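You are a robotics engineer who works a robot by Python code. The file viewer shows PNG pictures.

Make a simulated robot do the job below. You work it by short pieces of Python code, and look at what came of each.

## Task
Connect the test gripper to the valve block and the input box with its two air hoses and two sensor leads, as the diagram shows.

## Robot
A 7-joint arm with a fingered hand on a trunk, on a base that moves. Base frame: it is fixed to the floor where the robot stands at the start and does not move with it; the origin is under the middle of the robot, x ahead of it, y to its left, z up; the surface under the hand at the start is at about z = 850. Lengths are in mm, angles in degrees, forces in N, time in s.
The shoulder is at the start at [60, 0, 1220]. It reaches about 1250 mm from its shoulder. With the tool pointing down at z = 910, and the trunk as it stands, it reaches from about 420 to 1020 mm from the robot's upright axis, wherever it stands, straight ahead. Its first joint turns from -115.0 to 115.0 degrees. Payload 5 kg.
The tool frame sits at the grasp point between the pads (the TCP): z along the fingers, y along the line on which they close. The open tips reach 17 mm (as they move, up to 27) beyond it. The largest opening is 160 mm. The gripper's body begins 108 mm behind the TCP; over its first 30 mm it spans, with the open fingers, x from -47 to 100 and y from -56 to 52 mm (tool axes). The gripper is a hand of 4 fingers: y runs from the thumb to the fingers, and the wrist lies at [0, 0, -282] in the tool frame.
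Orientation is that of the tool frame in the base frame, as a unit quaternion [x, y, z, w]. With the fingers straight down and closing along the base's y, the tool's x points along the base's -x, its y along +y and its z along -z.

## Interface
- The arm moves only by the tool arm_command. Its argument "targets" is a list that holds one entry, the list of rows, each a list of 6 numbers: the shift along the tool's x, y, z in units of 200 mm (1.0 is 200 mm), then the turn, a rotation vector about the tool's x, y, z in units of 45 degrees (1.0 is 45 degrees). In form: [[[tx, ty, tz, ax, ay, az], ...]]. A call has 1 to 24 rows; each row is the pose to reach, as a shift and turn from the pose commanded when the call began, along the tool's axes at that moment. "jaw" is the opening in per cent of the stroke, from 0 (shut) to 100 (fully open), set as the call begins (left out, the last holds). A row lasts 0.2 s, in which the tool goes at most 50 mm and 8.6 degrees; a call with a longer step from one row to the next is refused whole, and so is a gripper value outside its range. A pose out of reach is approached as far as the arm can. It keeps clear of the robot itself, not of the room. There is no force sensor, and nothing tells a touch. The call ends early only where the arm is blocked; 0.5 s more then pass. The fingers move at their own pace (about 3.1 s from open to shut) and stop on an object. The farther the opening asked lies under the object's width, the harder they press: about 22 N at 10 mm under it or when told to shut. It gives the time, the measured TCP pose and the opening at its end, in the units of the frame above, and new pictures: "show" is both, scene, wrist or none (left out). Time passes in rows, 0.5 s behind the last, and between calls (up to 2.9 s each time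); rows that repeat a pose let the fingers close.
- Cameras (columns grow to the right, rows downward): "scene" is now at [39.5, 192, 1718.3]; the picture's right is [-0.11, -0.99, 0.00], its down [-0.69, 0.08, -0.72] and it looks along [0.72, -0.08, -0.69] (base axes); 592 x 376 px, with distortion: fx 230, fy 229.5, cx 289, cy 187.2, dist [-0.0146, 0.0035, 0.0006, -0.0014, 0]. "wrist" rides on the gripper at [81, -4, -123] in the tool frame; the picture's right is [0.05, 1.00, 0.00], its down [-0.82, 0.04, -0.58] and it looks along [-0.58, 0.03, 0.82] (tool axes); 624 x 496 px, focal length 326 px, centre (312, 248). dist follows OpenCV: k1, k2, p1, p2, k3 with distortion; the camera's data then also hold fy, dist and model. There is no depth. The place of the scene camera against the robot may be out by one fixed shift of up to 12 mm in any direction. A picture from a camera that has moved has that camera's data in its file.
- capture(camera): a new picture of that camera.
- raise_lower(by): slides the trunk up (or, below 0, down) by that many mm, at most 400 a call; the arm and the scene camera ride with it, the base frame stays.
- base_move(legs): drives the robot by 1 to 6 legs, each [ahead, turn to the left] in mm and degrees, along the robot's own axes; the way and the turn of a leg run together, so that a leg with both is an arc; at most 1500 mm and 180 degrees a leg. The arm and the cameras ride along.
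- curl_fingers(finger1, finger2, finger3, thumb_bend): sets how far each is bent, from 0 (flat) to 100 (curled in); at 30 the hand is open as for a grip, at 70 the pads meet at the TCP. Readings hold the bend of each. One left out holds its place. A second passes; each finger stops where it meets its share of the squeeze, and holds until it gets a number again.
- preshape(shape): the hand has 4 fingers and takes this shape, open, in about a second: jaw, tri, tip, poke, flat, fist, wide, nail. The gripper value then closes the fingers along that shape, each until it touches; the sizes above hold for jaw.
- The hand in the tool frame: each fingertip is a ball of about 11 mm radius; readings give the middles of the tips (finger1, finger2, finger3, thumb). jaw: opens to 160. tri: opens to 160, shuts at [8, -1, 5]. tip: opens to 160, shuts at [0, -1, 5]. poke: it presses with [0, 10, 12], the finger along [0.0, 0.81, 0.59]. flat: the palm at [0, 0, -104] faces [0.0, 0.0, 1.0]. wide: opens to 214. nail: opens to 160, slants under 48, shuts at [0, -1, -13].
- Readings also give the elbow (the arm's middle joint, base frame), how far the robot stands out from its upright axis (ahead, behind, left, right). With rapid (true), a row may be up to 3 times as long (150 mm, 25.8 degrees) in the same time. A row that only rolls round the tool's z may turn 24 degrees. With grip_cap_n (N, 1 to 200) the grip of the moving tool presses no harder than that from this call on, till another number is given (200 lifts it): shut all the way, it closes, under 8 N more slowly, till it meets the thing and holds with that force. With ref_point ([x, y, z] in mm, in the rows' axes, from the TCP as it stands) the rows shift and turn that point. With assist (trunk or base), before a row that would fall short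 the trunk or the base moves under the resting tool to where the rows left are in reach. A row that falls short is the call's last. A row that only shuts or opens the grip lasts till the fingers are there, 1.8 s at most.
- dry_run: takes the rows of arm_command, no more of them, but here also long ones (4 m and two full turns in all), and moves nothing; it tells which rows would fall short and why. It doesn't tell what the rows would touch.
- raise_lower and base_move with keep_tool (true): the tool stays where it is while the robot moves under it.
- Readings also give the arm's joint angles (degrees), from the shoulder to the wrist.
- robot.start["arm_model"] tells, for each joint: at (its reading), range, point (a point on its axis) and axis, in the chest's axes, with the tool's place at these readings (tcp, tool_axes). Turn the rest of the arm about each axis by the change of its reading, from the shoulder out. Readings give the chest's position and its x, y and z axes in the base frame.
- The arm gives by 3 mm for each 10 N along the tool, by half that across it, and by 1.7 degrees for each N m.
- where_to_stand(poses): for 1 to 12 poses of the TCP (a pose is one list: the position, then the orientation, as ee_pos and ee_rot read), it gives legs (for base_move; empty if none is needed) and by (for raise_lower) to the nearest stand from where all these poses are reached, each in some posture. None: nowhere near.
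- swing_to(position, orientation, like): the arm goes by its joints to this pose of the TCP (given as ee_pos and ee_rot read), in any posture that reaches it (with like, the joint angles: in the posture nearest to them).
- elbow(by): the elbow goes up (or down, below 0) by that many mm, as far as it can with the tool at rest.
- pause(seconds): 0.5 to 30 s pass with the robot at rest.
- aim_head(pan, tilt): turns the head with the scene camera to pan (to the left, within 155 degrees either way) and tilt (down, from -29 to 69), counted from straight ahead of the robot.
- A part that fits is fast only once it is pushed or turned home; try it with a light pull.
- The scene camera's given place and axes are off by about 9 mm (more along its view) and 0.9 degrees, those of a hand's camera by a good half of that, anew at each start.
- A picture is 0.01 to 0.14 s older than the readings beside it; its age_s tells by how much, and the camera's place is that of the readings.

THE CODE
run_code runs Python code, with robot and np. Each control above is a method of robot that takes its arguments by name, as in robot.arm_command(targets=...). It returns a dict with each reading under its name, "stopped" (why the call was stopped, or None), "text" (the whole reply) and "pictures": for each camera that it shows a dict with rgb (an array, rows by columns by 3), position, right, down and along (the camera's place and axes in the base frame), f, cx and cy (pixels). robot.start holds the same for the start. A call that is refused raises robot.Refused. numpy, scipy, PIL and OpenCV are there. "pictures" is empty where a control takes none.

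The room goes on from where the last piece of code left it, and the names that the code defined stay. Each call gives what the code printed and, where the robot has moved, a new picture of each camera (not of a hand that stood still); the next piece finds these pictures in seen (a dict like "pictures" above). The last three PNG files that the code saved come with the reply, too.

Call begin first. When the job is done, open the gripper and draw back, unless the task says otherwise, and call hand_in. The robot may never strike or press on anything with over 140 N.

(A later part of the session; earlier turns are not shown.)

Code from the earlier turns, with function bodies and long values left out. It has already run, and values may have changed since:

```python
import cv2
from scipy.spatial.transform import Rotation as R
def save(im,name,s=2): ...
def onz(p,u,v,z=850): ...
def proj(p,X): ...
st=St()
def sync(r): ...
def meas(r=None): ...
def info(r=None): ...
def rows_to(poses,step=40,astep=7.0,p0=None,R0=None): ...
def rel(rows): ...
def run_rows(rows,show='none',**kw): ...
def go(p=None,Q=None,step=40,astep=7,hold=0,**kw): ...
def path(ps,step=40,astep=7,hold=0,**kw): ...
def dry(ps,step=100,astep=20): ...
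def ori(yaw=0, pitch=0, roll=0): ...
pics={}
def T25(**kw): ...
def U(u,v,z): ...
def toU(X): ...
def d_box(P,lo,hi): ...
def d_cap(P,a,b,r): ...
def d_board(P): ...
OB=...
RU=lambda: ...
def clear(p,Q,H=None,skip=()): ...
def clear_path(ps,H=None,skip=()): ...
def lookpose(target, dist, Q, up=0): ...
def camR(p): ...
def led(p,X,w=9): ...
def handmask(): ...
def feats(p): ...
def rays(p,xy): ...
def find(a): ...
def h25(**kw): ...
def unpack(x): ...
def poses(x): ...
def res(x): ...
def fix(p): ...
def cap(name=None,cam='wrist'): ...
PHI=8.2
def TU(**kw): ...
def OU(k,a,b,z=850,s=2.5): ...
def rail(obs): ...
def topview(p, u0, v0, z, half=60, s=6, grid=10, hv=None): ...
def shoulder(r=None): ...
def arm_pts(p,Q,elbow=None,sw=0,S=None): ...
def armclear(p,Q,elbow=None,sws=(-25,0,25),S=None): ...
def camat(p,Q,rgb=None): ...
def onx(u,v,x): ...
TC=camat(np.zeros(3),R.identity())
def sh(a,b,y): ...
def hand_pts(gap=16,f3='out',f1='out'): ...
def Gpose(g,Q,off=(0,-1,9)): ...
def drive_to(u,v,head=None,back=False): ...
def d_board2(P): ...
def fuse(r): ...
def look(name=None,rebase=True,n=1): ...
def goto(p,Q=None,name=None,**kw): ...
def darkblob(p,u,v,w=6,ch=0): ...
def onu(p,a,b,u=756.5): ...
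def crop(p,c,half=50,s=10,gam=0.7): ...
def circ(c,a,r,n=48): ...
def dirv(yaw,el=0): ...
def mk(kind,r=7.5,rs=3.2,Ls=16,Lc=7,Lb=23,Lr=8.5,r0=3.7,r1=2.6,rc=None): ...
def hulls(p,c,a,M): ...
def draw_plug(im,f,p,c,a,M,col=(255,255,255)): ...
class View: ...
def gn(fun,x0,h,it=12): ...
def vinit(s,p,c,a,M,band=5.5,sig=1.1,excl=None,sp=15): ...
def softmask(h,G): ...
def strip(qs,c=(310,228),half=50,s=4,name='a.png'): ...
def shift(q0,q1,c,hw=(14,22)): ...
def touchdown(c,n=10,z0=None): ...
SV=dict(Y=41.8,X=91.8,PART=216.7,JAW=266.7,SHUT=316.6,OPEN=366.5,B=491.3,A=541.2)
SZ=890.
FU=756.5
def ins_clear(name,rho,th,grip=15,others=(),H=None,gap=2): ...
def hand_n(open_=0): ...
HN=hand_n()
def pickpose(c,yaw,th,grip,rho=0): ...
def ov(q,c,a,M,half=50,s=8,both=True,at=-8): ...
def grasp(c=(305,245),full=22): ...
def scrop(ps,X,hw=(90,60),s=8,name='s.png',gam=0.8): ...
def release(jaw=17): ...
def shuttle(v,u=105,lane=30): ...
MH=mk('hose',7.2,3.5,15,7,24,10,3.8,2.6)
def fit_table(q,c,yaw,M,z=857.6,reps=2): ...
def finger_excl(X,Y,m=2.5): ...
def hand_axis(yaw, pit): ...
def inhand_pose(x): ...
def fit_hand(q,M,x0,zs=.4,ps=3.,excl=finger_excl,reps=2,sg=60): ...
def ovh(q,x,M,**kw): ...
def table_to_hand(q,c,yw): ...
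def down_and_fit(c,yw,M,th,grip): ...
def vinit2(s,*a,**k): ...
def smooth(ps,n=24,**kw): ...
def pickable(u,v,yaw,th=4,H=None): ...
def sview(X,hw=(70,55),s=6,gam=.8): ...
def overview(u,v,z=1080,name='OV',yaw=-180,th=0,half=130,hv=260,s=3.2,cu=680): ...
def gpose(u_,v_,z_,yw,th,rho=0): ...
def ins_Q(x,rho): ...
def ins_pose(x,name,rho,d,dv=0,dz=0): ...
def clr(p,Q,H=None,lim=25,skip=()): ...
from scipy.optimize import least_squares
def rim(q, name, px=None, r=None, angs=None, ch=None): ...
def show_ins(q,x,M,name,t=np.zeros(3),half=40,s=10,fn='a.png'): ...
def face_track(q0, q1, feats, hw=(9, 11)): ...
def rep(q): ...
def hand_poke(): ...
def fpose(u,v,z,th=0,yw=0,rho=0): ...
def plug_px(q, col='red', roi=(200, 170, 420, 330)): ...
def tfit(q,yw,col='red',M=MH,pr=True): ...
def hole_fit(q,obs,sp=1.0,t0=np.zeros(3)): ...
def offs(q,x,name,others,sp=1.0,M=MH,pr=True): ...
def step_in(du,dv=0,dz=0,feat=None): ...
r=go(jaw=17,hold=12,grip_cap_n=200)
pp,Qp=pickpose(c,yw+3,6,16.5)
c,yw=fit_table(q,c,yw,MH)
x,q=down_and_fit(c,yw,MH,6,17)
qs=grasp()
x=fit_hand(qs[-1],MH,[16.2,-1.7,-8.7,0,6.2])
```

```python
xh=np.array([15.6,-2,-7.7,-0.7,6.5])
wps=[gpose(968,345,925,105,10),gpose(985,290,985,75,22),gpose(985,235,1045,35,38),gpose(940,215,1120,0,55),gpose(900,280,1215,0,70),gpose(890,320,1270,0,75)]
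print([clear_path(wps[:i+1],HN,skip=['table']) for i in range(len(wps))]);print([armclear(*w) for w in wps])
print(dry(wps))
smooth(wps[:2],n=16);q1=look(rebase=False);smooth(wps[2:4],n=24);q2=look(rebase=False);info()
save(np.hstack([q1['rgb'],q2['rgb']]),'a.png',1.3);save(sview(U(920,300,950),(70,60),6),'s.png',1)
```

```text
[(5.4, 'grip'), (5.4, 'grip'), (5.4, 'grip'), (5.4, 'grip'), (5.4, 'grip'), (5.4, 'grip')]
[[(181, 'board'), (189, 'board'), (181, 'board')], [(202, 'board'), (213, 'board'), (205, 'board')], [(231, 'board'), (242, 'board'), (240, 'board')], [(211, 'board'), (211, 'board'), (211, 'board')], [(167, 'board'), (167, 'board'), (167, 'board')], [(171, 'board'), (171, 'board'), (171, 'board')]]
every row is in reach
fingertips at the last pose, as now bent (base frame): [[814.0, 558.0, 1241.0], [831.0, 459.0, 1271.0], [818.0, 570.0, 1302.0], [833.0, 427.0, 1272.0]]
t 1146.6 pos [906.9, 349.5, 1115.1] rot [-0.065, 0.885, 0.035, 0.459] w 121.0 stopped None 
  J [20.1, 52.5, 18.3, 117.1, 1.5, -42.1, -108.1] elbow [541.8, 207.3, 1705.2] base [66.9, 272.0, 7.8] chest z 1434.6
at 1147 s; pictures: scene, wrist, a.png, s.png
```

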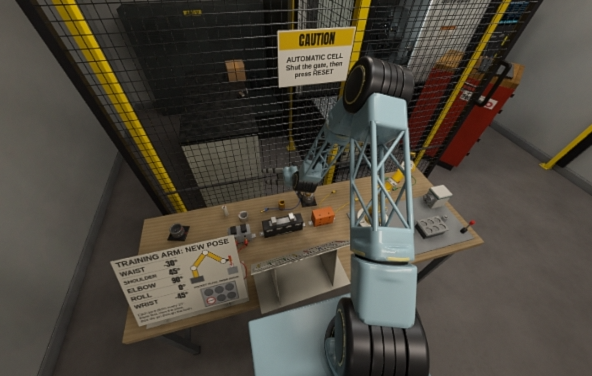

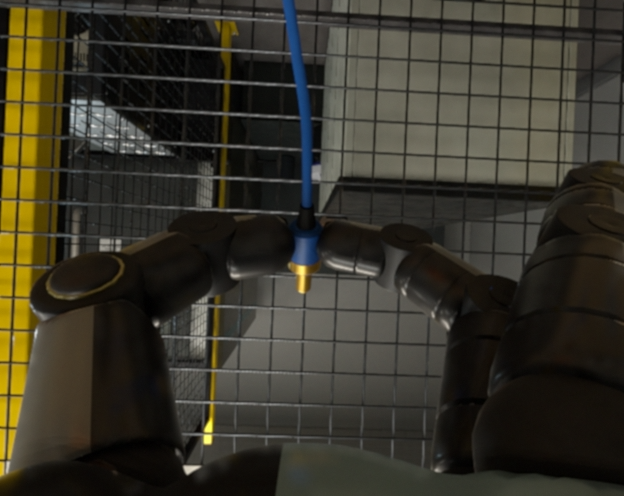

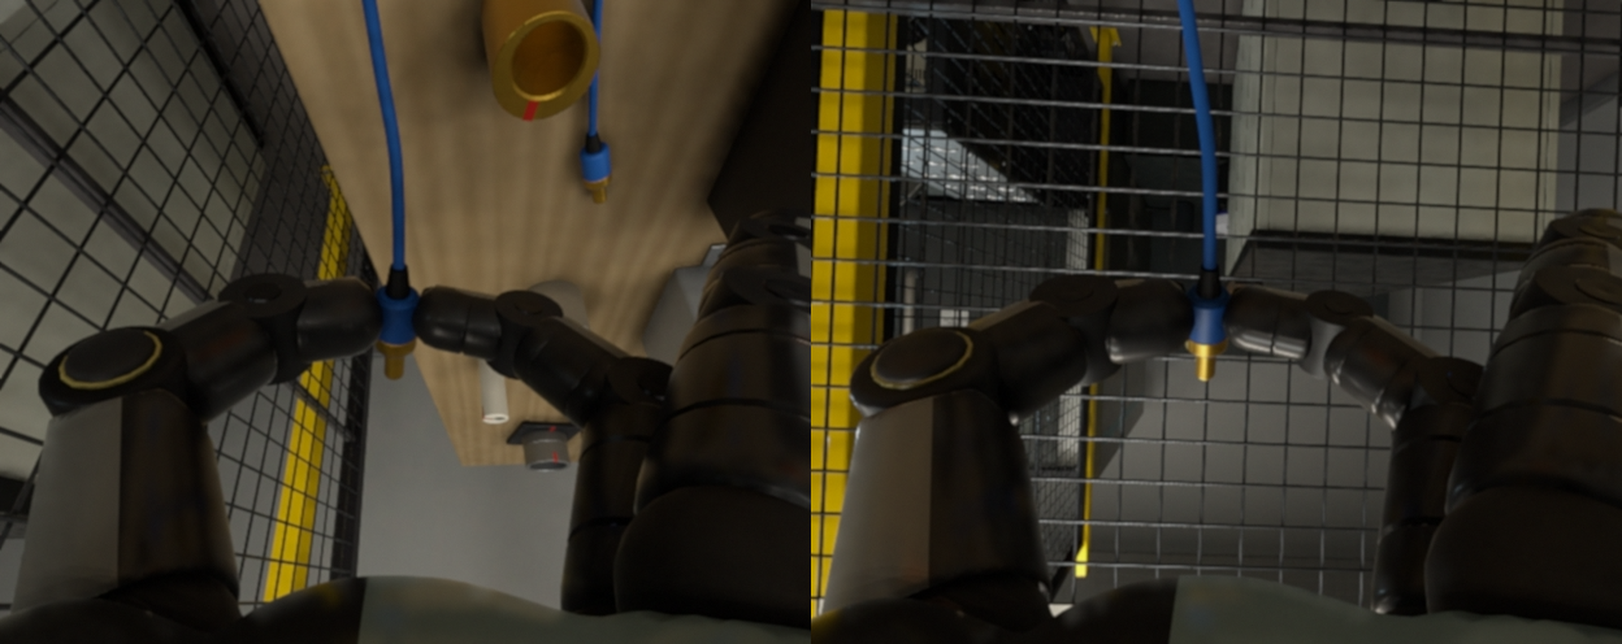

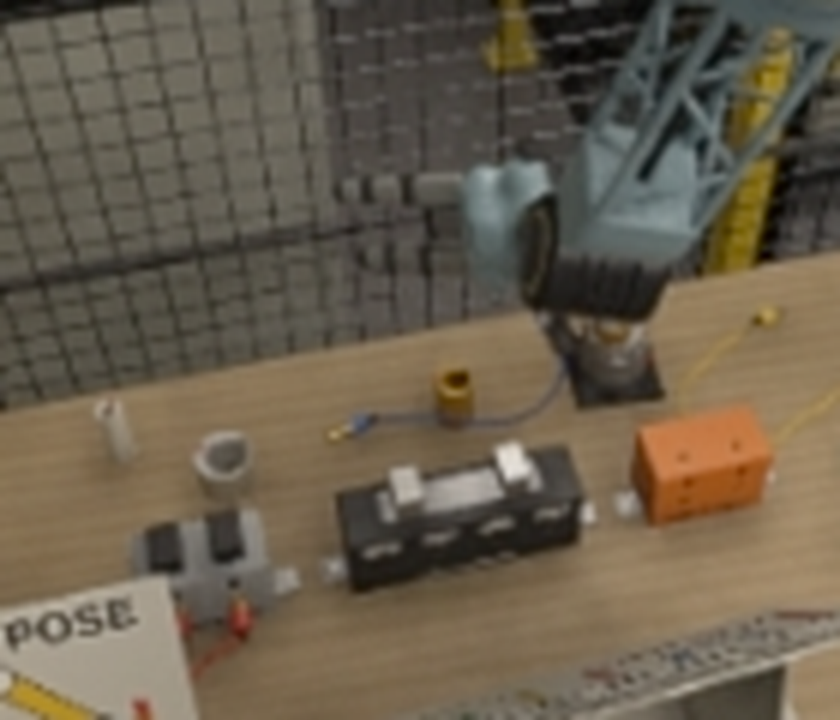

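```python
smooth([gpose(885,270,1200,0,68),gpose(890,340,1270,0,76)],n=22);ims=[sview(U(920,350,950),(60,60),6)]
smooth([gpose(945,352,1325,0,80)],n=16);robot.pause(seconds=3);ims.append(sview(U(920,350,950),(60,60),6));info()
q=look(rebase=False);print(shift(pics['bHeld'],q,(306,215),(8,10)))
save(np.hstack(ims),'s.png',1)
```

```text
t 1155.7 pos [894.3, 485.7, 1325.3] rot [-0.054, 0.765, 0.046, 0.64] w 121.0 stopped None 
  J [11.6, 41.1, 25.9, 124.7, 11.9, -65.8, -110.1] elbow [483.2, 278.2, 1785.0] base [66.9, 272.0, 7.8] chest z 1433.3
[-0.06 -1.78]
at 1161 s; pictures: scene, wrist, s.png
```

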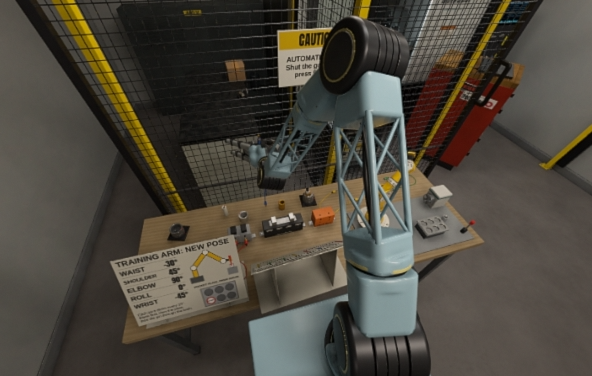

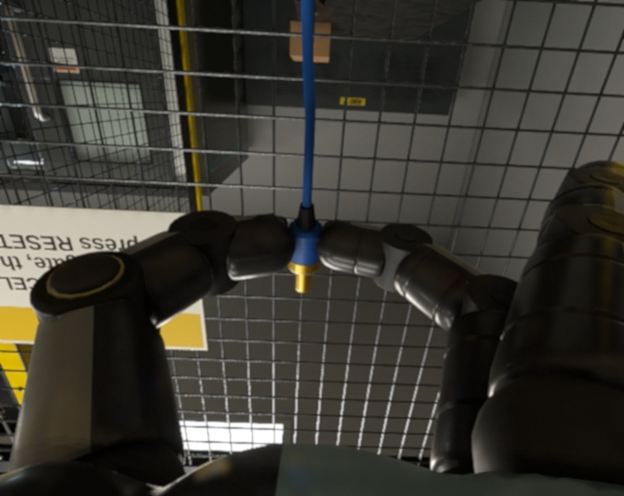

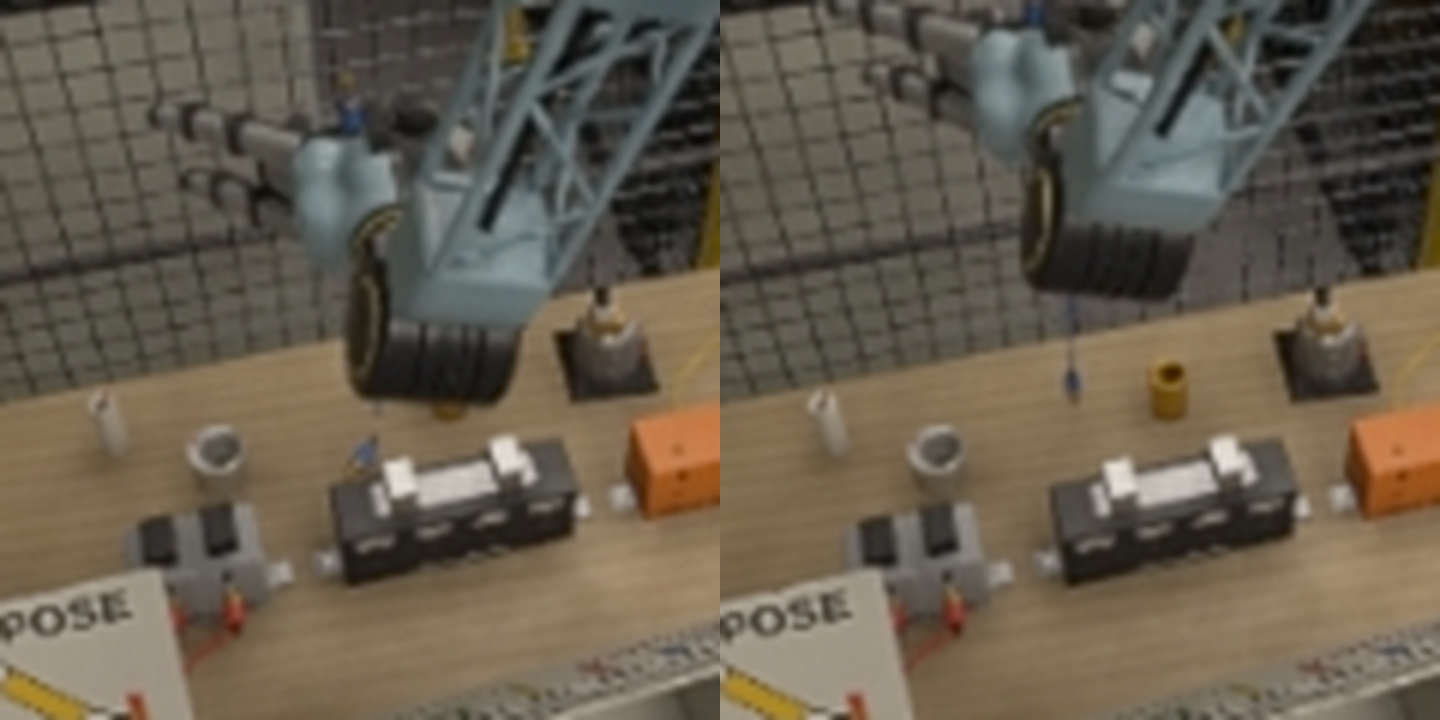

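```python
ps=cap(cam='scene');u0,v0=proj(ps,U(920,350,950))[0].astype(int)
px=(u0-60+355/6-.5,v0-60+403/6-.5)
for u_ in(915,930,945): print(onu(ps,*px,u_))
print(toU(onz(ps,u0-60+(1167-720)/6-.5,v0-60+374/6-.5,905)))
print(np.degrees(np.arctan2(1,1)))
```

```text
[915.   363.6  909.24]
[930.   362.12 889.62]
[945.   360.64 870.01]
[929.27 273.1  905.  ]
45.0
at 1162 s; pictures: none, as the robot has not moved
```

```python
wps=[gpose(972,345,1296,0,80),gpose(955,358,1283,0,78),gpose(925,385,1252,0,72),gpose(892,412,1208,0,60)]
print(clear_path(wps,HN),dry(wps))
smooth(wps[:1],n=12);robot.pause(seconds=2);ims=[sview(U(920,370,900),(45,45),6)]
smooth(wps[1:3],n=20);ims.append(sview(U(920,370,900),(45,45),6))
smooth(wps[3:],n=14);ims.append(sview(U(920,370,900),(45,45),6))
save(np.hstack(ims),'s.png',1)
```

```text
(137.6, 'board2') every row is in reach
fingertips at the last pose, as now bent (base frame): [[796.0, 648.0, 1182.0], [821.0, 550.0, 1210.0], [815.0, 663.0, 1239.0], [822.0, 519.0, 1212.0]]
at 1174 s; pictures: scene, wrist, s.png
```

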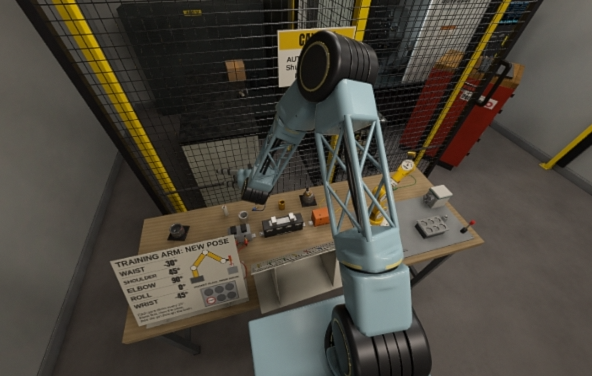

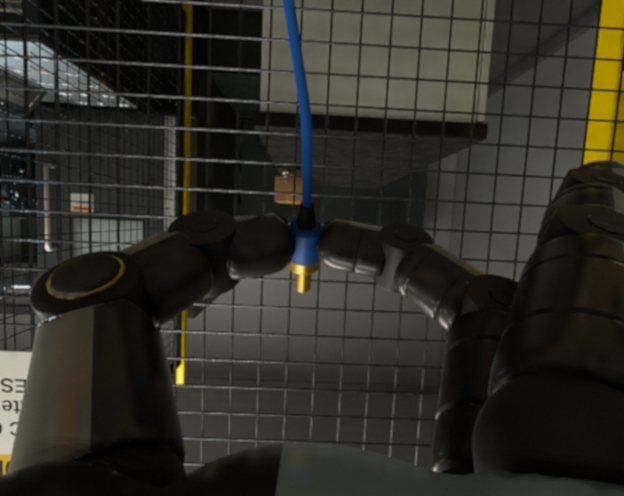

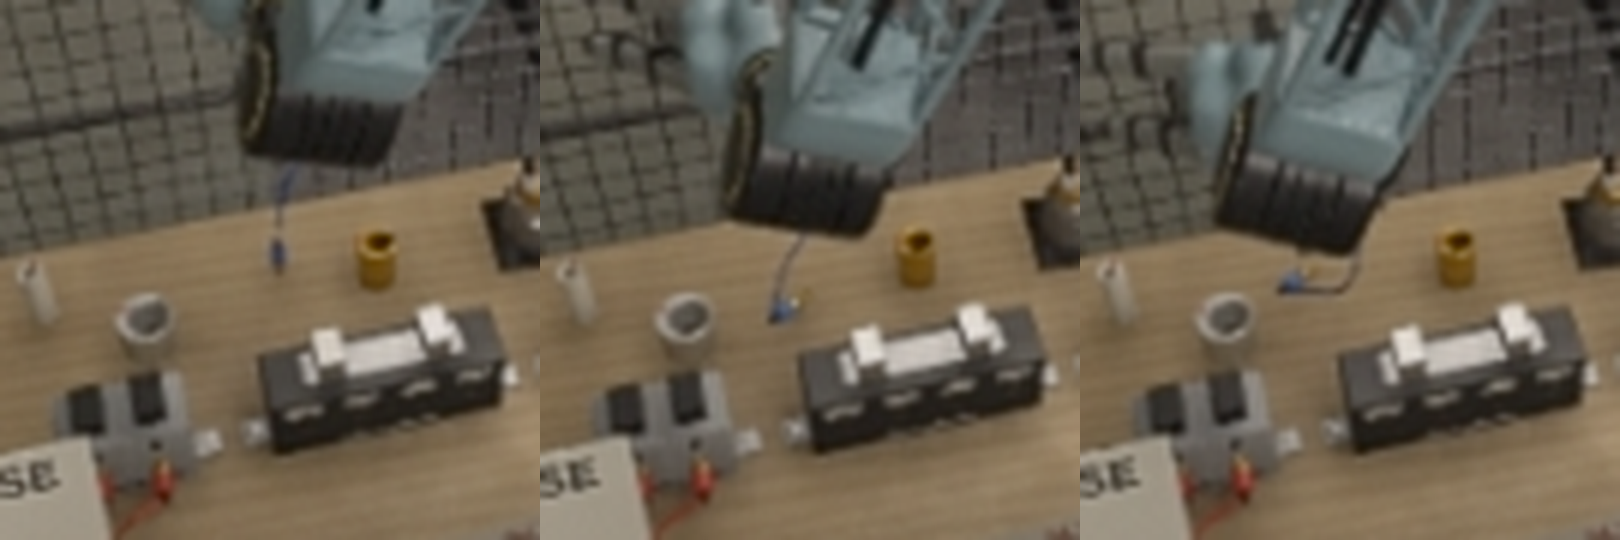

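```python
wps=[gpose(820,440,1205,0,50),gpose(750,445,1160,0,32),gpose(715,445,1090,0,15)]
print([clear_path(wps[:i+1],HN) for i in range(3)],[armclear(*w) for w in wps])
smooth(wps[:1],n=14);ims=[sview(U(880,400,900),(45,45),6)]
smooth(wps[1:2],n=14);ims.append(sview(U(880,400,900),(45,45),6));q1=look(rebase=False)
save(np.hstack(ims),'s.png',1);info()
```

```text
[(83.2, 'board2'), (59.7, 'board2'), (33.8, 'board2')] [[(168, 'board2'), (168, 'board2'), (168, 'board2')], [(177, 'board2'), (177, 'board2'), (177, 'board2')], [(142, 'board2'), (142, 'board2'), (142, 'board2')]]
t 1181.1 pos [685.0, 551.3, 1153.2] rot [-0.07, 0.959, 0.02, 0.274] w 120.7 stopped None 
  J [-0.2, 37.1, 26.1, 130.6, 56.5, -29.5, -132.8] elbow [452.0, 348.3, 1808.1] base [66.9, 272.0, 7.8] chest z 1434.2
at 1181 s; pictures: scene, wrist, s.png
```

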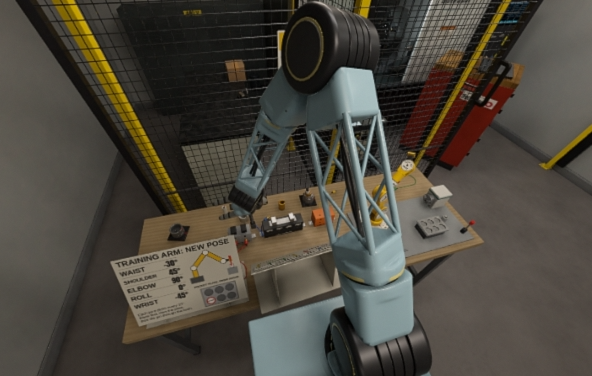

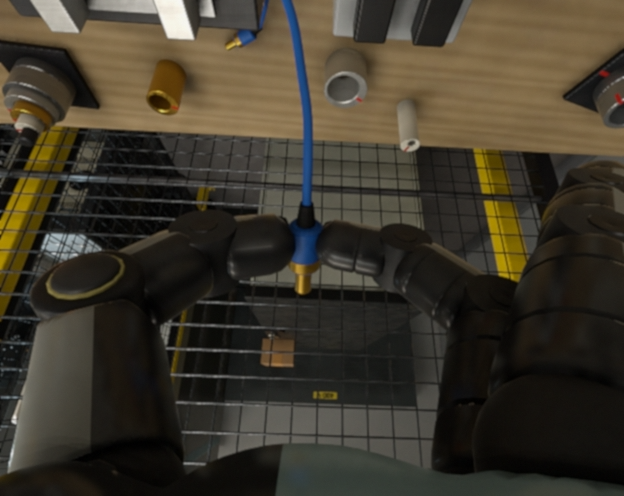

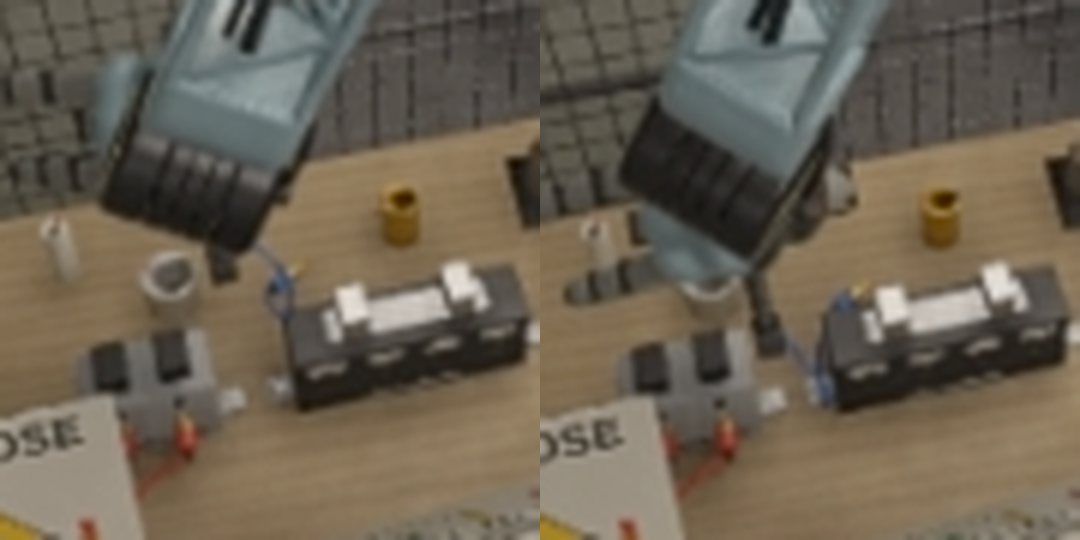

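```python
wps=[gpose(745,440,1070,0,18),gpose(728,425,1000,0,10,5),gpose(715,395,945,0,7,20)]
print([clear_path(wps[:i+1],HN) for i in range(3)],[armclear(*w) for w in wps])
smooth(wps[:1],n=14);q1=look(rebase=False)
smooth(wps[1:2],n=14);q2=look(rebase=False)
save(np.hstack([q1['rgb'],q2['rgb']]),'a.png',1.4);info()
```

```text
[(52.5, 'board2'), (52.5, 'board2'), (31.5, 'grip')] [[(126, 'board2'), (126, 'board2'), (126, 'board2')], [(107, 'board2'), (107, 'board2'), (107, 'board2')], [(147, 'board'), (147, 'board'), (147, 'board')]]
t 1188.8 pos [661.1, 529.2, 993.0] rot [-0.065, 0.993, 0.05, 0.086] w 121.0 stopped None 
  J [-6.8, 51.5, 10.1, 119.4, 72.2, -5.4, -149.8] elbow [529.1, 398.2, 1711.5] base [66.9, 272.0, 7.8] chest z 1434.9
at 1189 s; pictures: scene, wrist, a.png
```

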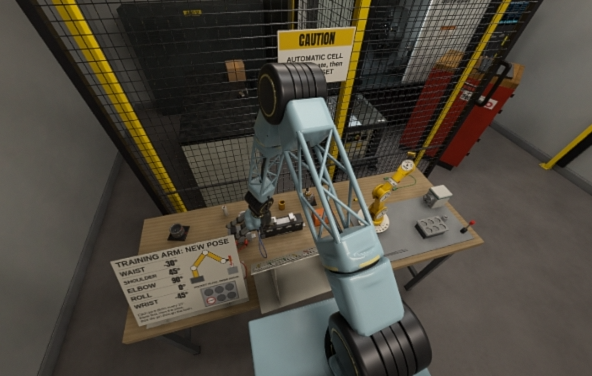

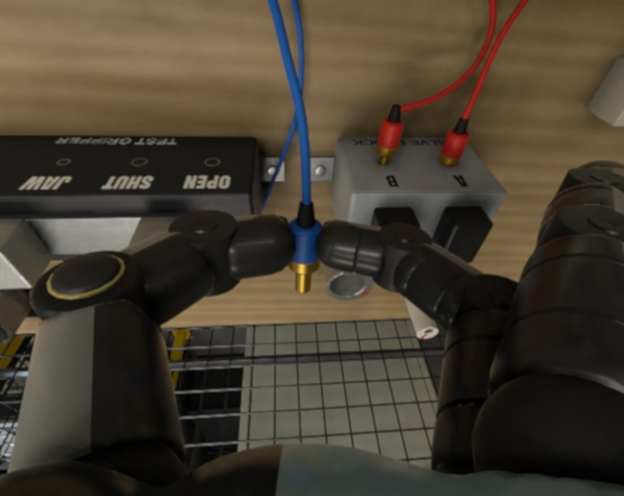

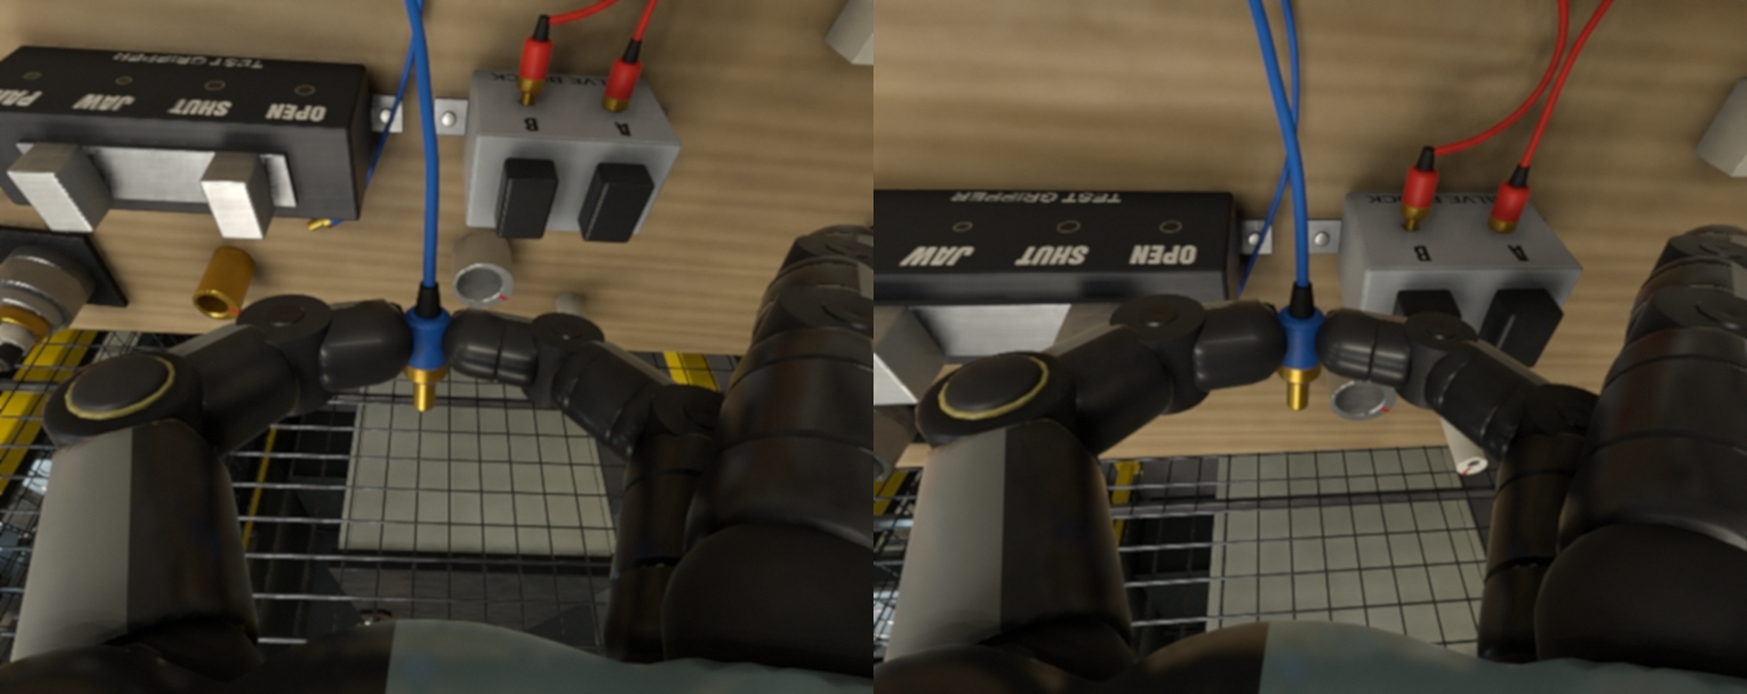

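```python
x=fit_hand(q2,MH,[15.6,-2,-7.7,-0.7,5],zs=.25);print(x)
x0=fit_hand(pics['bHeld'],MH,[15.6,-2,-7.7,-0.7,6.5],zs=.25);print(x0)
save(np.vstack([ovh(q2,x,MH,half=50,s=6),ovh(pics['bHeld'],x0,MH,half=50,s=6)]),'a.png',1)
def clr2(p,Q,H=HN):
    P=RU().apply(Q.apply(H[:,:3])+p);blk=np.min([OB[k](P) for k in('box','grip','valve')],0)-H[:,3]
    k=32+np.argmin(blk[32:])
    return dict(pinch=round(blk[:32].min(),1),rest=round(blk[k],1),at=H[k,:3].round().tolist(),table=round((P[:,2]-850-H[:,3]).min(),1),board=round((OB['board'](P)-H[:,3]).min(),1))
for r_ in(24,28,32,36,40): print(r_,clr2(*ins_pose(x,'OPEN',r_,0)))
```

```text
[14.84 -2.4  -7.46 -0.49  4.92]
[15.34 -1.99 -7.68 -0.71  7.51]
24 {'pinch': np.float64(2.3), 'rest': np.float64(-9.3), 'at': [-30.0, 126.0, -16.0], 'table': np.float64(21.4), 'board': np.float64(54.3)}
28 {'pinch': np.float64(2.3), 'rest': np.float64(-1.0), 'at': [-30.0, 126.0, -16.0], 'table': np.float64(18.6), 'board': np.float64(51.6)}
32 {'pinch': np.float64(2.3), 'rest': np.float64(2.6), 'at': [-25.0, -35.0, -127.0], 'table': np.float64(15.8), 'board': np.float64(48.6)}
36 {'pinch': np.float64(2.3), 'rest': np.float64(-4.4), 'at': [-25.0, -35.0, -127.0], 'table': np.float64(13.0), 'board': np.float64(45.4)}
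40 {'pinch': np.float64(2.3), 'rest': np.float64(-8.8), 'at': [-25.0, -35.0, -127.0], 'table': np.float64(10.4), 'board': np.float64(42.0)}
at 1189 s; pictures: a.png
```

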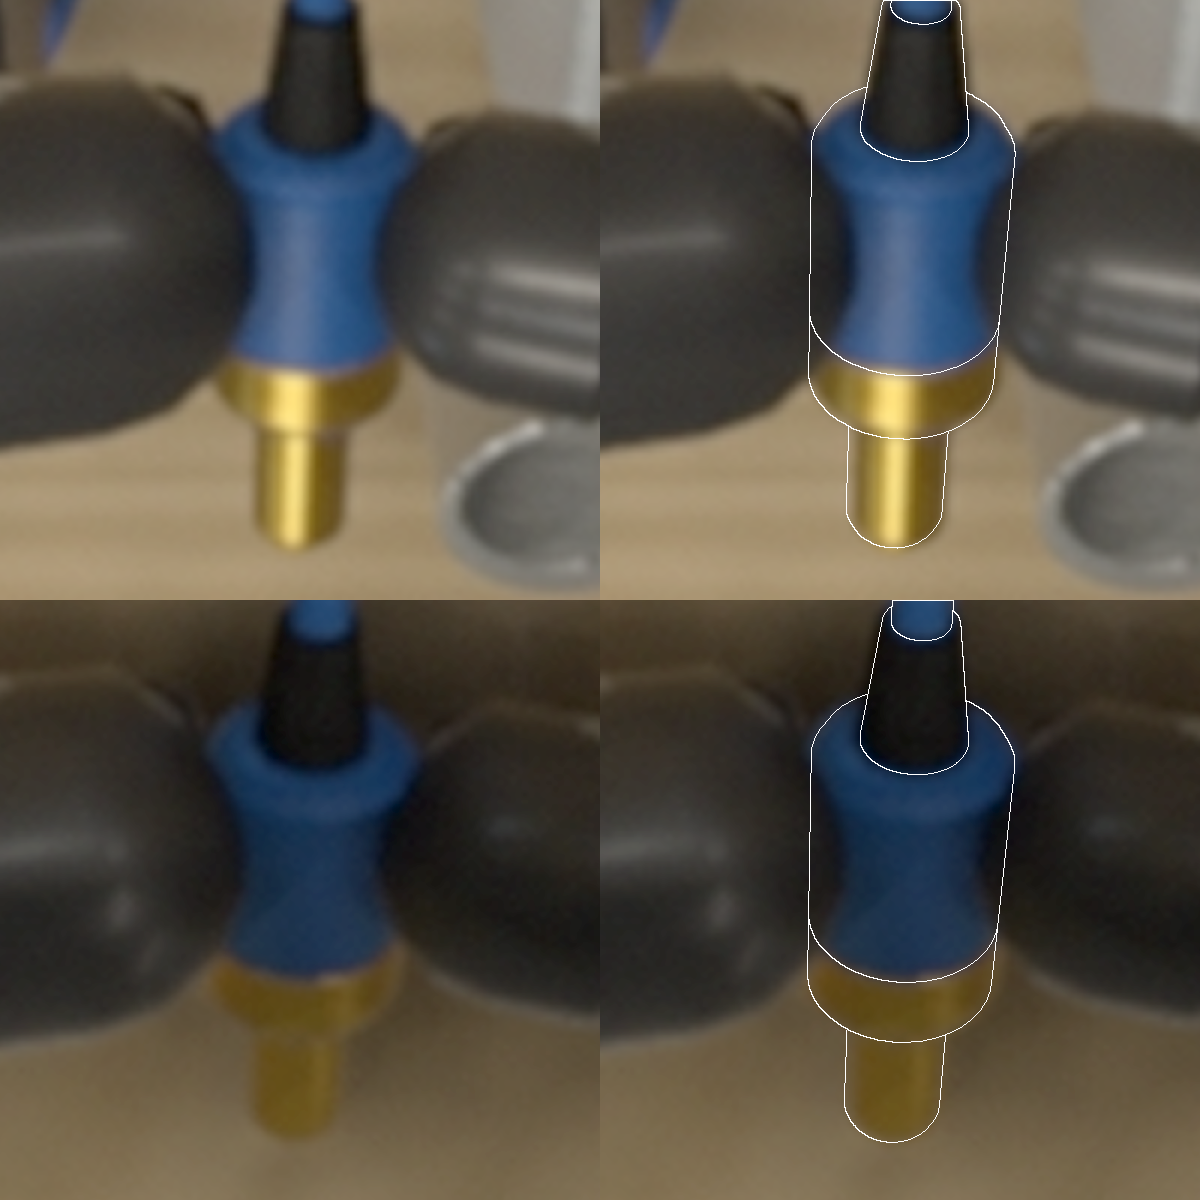

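```python
xh=np.array([14.9,-2.3,-7.5,-0.5,4.3]);rho=31
w1=gpose(712,395,945,0,6,20);w2=ins_pose(xh,'OPEN',rho,30,dv=3,dz=15);w3=ins_pose(xh,'OPEN',rho,28)
print(clear_path([w1,w2,w3],HN),armclear(*w3),dry([w1,w2,w3]))
smooth([w1,w2,w3],n=24);go(hold=3);info()
q=look('O0',rebase=False);x=fit_hand(q,MH,xh,zs=.25);print(x)
for k in('OPEN','SHUT'): print(rim(q,k))
d=offs(q,xh,'OPEN',['OPEN','SHUT'],sp=2);show_ins(q,xh,MH,'OPEN',q['t'],half=50,s=8)
```

```text
(16.4, 'table') [(116, 'board'), (116, 'board'), (116, 'board')] every row is in reach
fingertips at the last pose, as now bent (base frame): [[609.0, 562.0, 947.0], [652.0, 477.0, 902.0], [667.0, 573.0, 966.0], [656.0, 449.0, 888.0]]
t 1194.6 pos [654.1, 472.2, 885.6] rot [-0.06, 0.96, 0.272, 0.019] w 121.0 stopped None 
  J [30.2, 74.0, 29.2, 111.6, 41.1, 4.5, -150.1] elbow [590.2, 117.9, 1535.3] base [66.9, 272.0, 7.8] chest z 1432.8
[14.48 -2.24 -7.41 -0.22  6.03]
(array([299.18, 302.41]), array([756.5 , 367.55, 890.34]), np.float64(4.073958153469307))
(array([202.28, 342.56]), array([756.5 , 316.85, 890.35]), np.float64(4.213606623047657))
t [-1.99  0.14  1.83] read-cmd [1.01 1.77 1.16] hole-tip [ 9.03 -1.44  0.69] axis [-0.3   0.03] res [-0.02  0.02  0.02 -0.02]
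at 1195 s; pictures: scene, wrist, a.png
```

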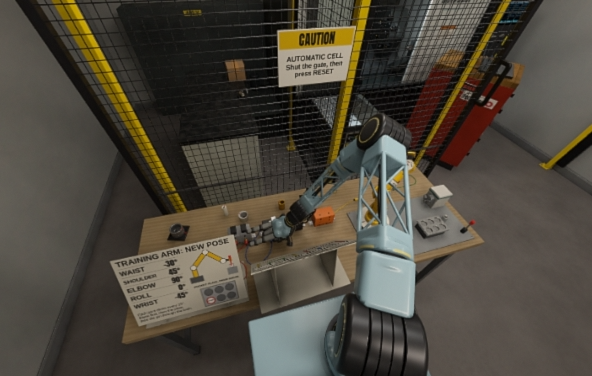

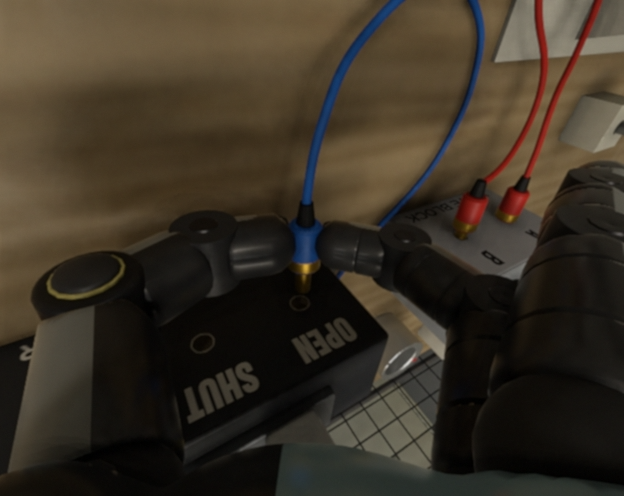

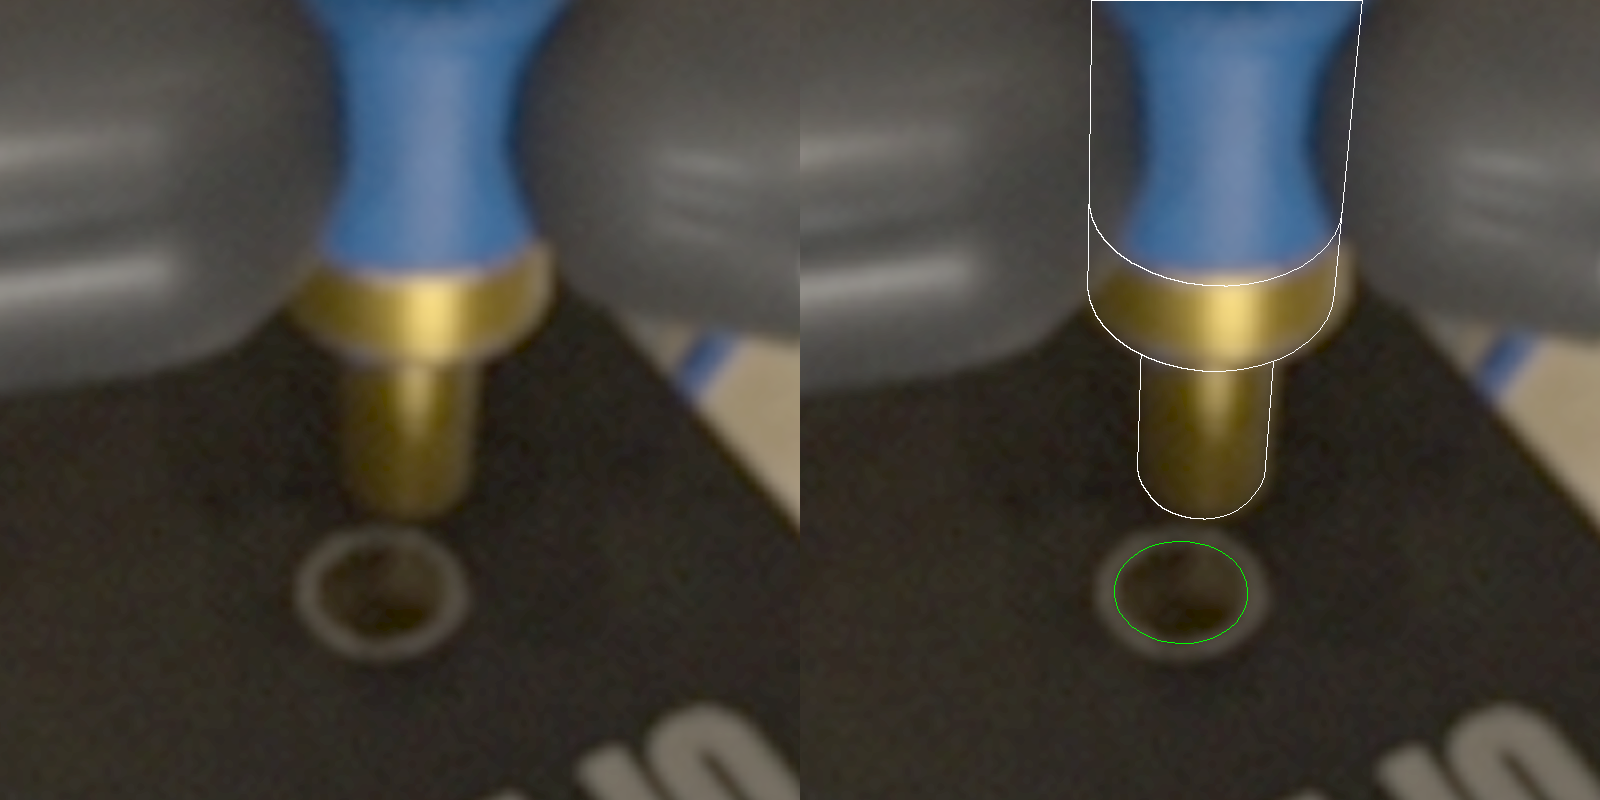

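```python
def rect(q,t,c,hw,s=5):
    vv=c[0]+np.arange(-hw[0]*s,hw[0]*s+1)/s;zz=c[1]+np.arange(-hw[1]*s,hw[1]*s+1)/s
    V,Z=np.meshgrid(vv,zz);P=R.from_euler('z',PHI,degrees=True).apply(np.c_[np.full(V.size,FU),V.ravel(),Z.ravel()]+t)
    m=proj(q,P).reshape(*V.shape,2).astype(np.float32);g=cv2.remap(q['rgb'].astype(np.float32).mean(2),m[...,0],m[...,1],cv2.INTER_CUBIC)
    g=np.log(g.clip(0)+8);return cv2.GaussianBlur(g,(0,0),1.5)-cv2.GaussianBlur(g,(0,0),12)
def track(qr,q,feats,t0,sp=1.0):
    # feats: (v,z,hv,hz) patches on the face; qr['t'] known
    t=t0.copy()
    for it in range(2):
        obs=[]
        for v_,z_,hv,hz in feats:
            A=rect(qr,qr['t'],(v_,z_),(hv,hz));B=rect(q,t,(v_,z_),(hv+4,hz+4));m=cv2.matchTemplate(B,A,cv2.TM_CCOEFF_NORMED)
            j,i=np.unravel_index(m.argmax(),m.shape)
            if not(0<i<m.shape[1]-1 and 0<j<m.shape[0]-1) or m.max()<.7: continue
            di=.5*(m[j,i-1]-m[j,i+1])/(m[j,i-1]-2*m[j,i]+m[j,i+1]);dj=.5*(m[j-1,i]-m[j+1,i])/(m[j-1,i]-2*m[j,i]+m[j+1,i])
            P=np.array([FU,v_,z_]);obs.append((P,proj(q,U(*(P+t+[0,(i+di)/5-4,(j+dj)/5-4])))[0],m.max()))
        if not obs: print('no features');return t0,[]
        s=least_squares(lambda t:np.r_[np.concatenate([(proj(q,U(*(P+t)))[0]-px)/.2 for P,px,_ in obs]),(t-t0)/sp],t);t=s.x
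    q['t']=t;return t,[round(float(o[2]),2) for o in obs]
class Ins: pass
def ins_begin(name,x,M,q,feats):
    I=Ins();I.name,I.x,I.M,I.qr,I.feats,I.q=name,x.copy(),M,q,feats,q;I.bias=np.zeros(3)
    T=dict(TC);c,a=inhand_pose(x);I.boot=tuple(np.round(proj(T,c-a*28)[0]).astype(int));I.d=ins_d(I,q);return I
def ins_d(I,q):
    c,a=inhand_pose(I.x);p_,Q_=q['ee'];return np.array([FU,SV[I.name],SZ])+q['t']-toU(Q_.apply(c+a*I.M['tip'])+p_)+I.bias
def ins_step(I,du,gain=0.,dv=0,dz=0):
    go(st.p+U(du,gain*I.d[1]+dv,gain*I.d[2]+dz));q=look(rebase=False);t,sc=track(I.qr,q,I.feats,I.qr['t']);I.q=q;I.d=ins_d(I,q)
    print('cmd',toU(q['cmd'][0]-I.qr['cmd'][0]),'hole-tip',I.d,'lag',toU(q['ee'][0]-q['cmd'][0])-t+I.qr['t'],'boot',shift(I.qr,q,I.boot,(9,9)),sc,'rot',np.degrees((st.R.inv()*q['ee'][1]).as_rotvec()).round(1))
    return q
print(onu(q,324,340),onu(q,222,390))
I=ins_begin('OPEN',xh+[0,.15,0,.3,0],MH,q,[(316.6,890,8,8),(366.5,912,20,7),(320,912,16,7)]);print(I.d)
qs=[ins_step(I,2.5,.8),ins_step(I,2,.6),ins_step(I,2,.6)]
strip(qs,c=(302,282),half=32,s=7)
```

```text
[756.5  366.6  916.04] [756.5  317.27 916.12]
[ 9.04 -1.7   0.53]
cmd [ 2.5  -1.36  0.42] hole-tip [6.32 0.01 0.7 ] lag [1.22 1.4  0.59] boot [ 0.18 -0.02] [0.97, 0.99, 0.98] rot [-0.4 -0.1  0.3]
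cmd [ 4.5  -1.35  0.84] hole-tip [ 3.94 -0.44 -0.09] lag [1.6  1.84 0.94] boot [ 0.16 -0.06] [0.96, 0.99, 0.98] rot [-0.4 -0.2  0.2]
cmd [ 6.5  -1.62  0.79] hole-tip [ 2.37 -0.04  0.22] lag [1.17 1.68 0.65] boot [ 0.19 -0.04] [0.95, 0.99, 0.98] rot [-0.3 -0.2  0.2]
at 1198 s; pictures: scene, wrist, a.png
```

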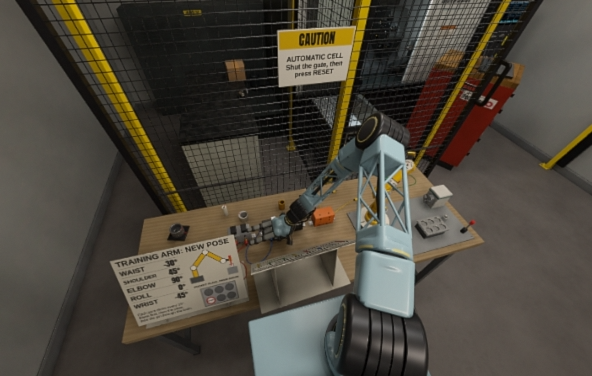

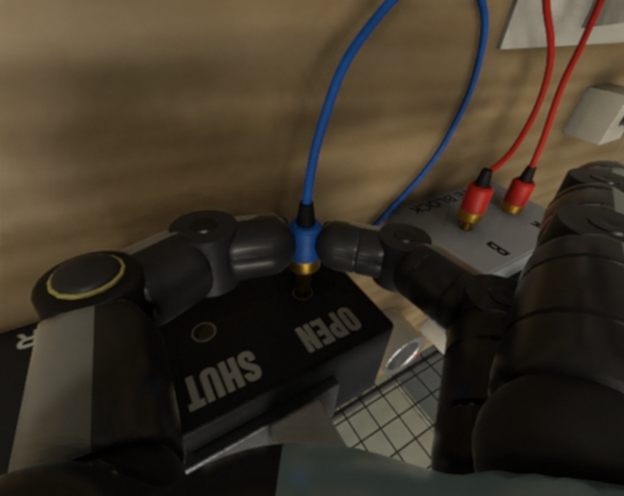

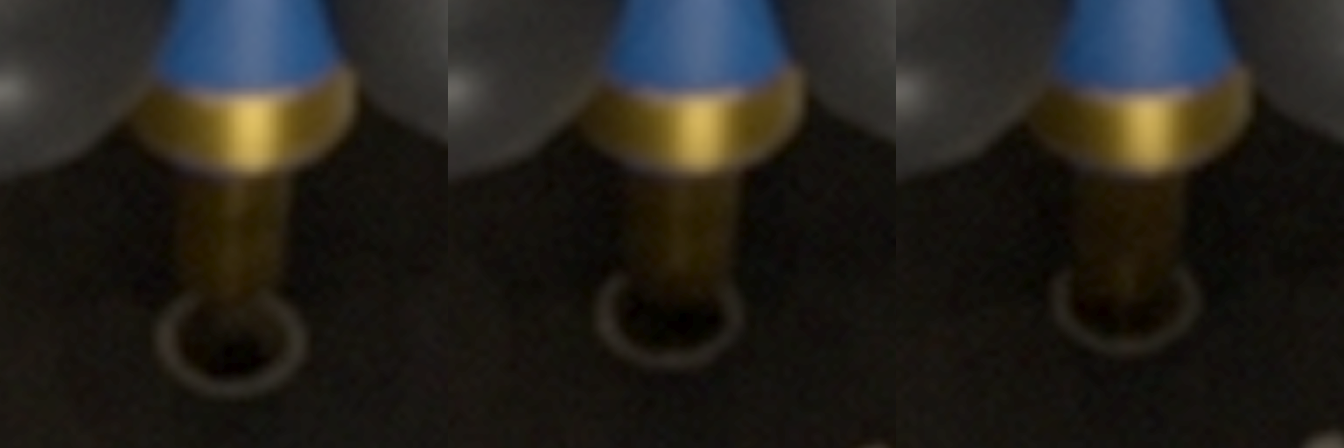

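```python
qs=[ins_step(I,2,.5),ins_step(I,2),ins_step(I,2),ins_step(I,2)]
strip(qs,c=(302,278),half=30,s=7)
```

```text
cmd [ 8.5  -1.64  0.9 ] hole-tip [0.39 0.48 0.3 ] lag [1.15 1.2  0.51] boot [ 0.07 -0.27] [0.93, 0.99, 0.98] rot [-0.3 -0.1  0.2]
cmd [10.5  -1.64  0.9 ] hole-tip [-1.19  0.41 -0.35] lag [0.72 1.23 1.16] boot [ 0.11 -0.29] [0.93, 0.99, 0.98] rot [-0.3 -0.1  0.2]
cmd [12.5  -1.64  0.9 ] hole-tip [-2.82  0.99 -0.38] lag [0.37 0.7  1.11] boot [-0.45 -1.56] [0.9, 0.99, 0.98] rot [-0.3 -0.3  0.2]
cmd [14.5  -1.64  0.9 ] hole-tip [-4.21  0.54 -0.3 ] lag [-0.25  1.16  1.05] boot [-0.3  -5.24] [0.85, 0.99, 0.98] rot [-0.3 -0.2  0.2]
at 1202 s; pictures: scene, wrist, a.png
```

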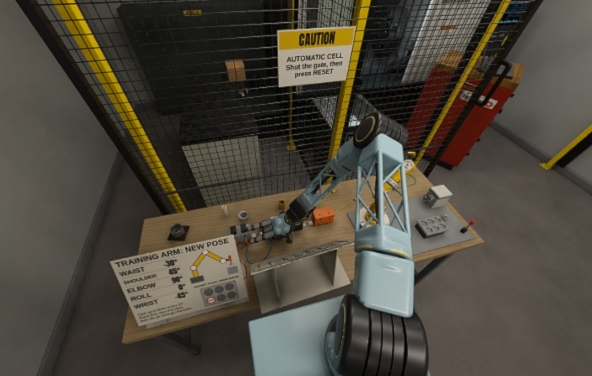

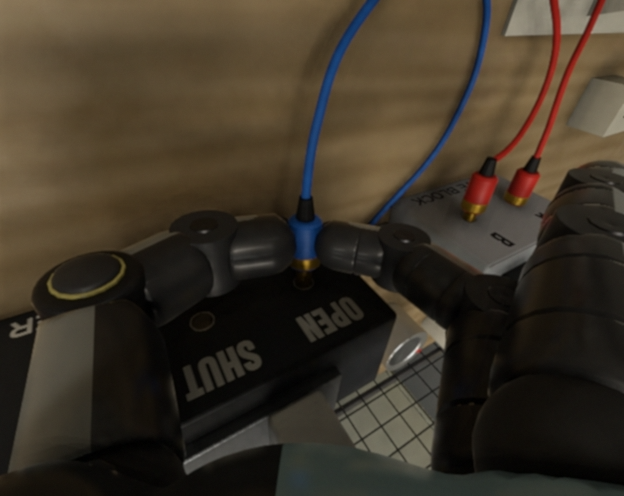

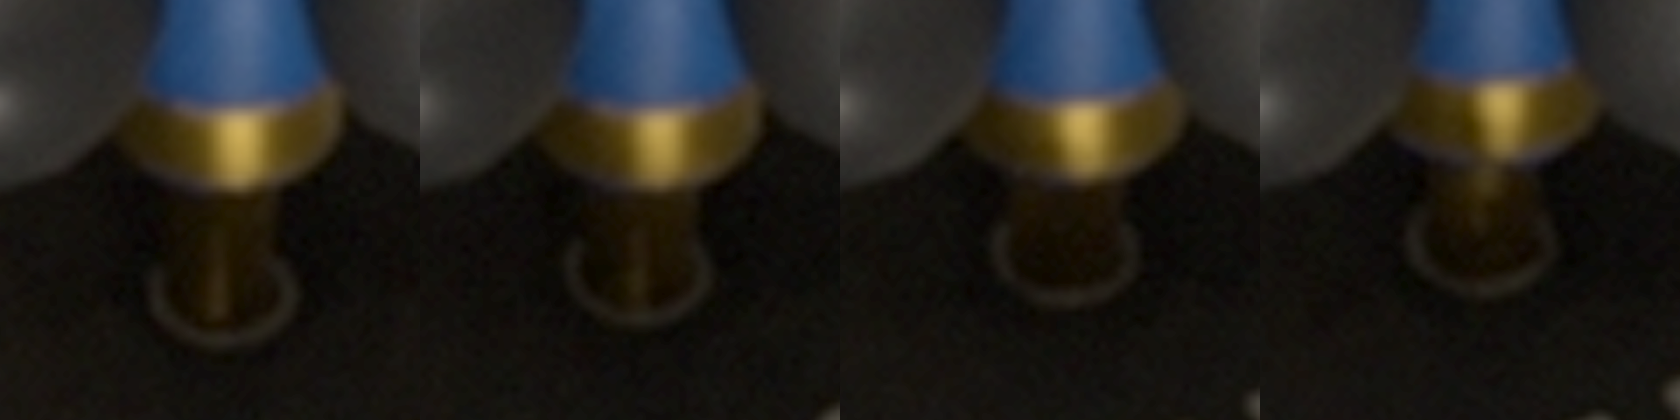

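```python
q=qs[-1];print(st.r['fingertips'],st.r['width'],st.r['bend'])
# hole centre in the tool frame
p_,Q_=q['ee'];hT=Q_.inv().apply(U(*(np.array([FU,SV['OPEN'],SZ])+q['t']))-p_);print('hole in tool',hT,'socket axis in tool',Q_.inv().apply(U(1,0,0)))
for z0 in(-7.5,-6,-4.5):
    x=fit_hand(q,MH,[13.5,-2.3,z0,0,2],zs=.1,ps=10);c,a=inhand_pose(x);s=(hT[0]-c[0])/a[0];print(x,'axis at face',c+a*s,'gap',s)
save(np.hstack([crop(I.qr,(305,245),55,6,gam=.55)[0],crop(qs[2],(305,245),55,6,gam=.55)[0],crop(q,(305,245),55,6,gam=.55)[0]]),'a.png',1)
```

```text
[[30.4, 113.9, -6.7], [-0.4, 12.6, -11.6], [-29.6, 125.3, -15.8], [0.9, -18.2, -14.3]] 120.6 [9.0, 73.0, 0.0, 59.0]
hole in tool [-26.58  -1.93  -4.99] socket axis in tool [-1.   -0.01  0.08]
[12.55 -2.54 -7.48 -0.04  2.2 ] axis at face [-26.58  -2.56  -6.46] gap 14.051007749172541
[13.64 -2.44 -5.99  0.24  0.92] axis at face [-26.58  -2.32  -5.56] gap 12.939191449046335
[14.77 -2.37 -4.49  0.43 -0.8 ] axis at face [-26.58  -2.17  -4.86] gap 11.813576035388875
at 1202 s; pictures: a.png
```

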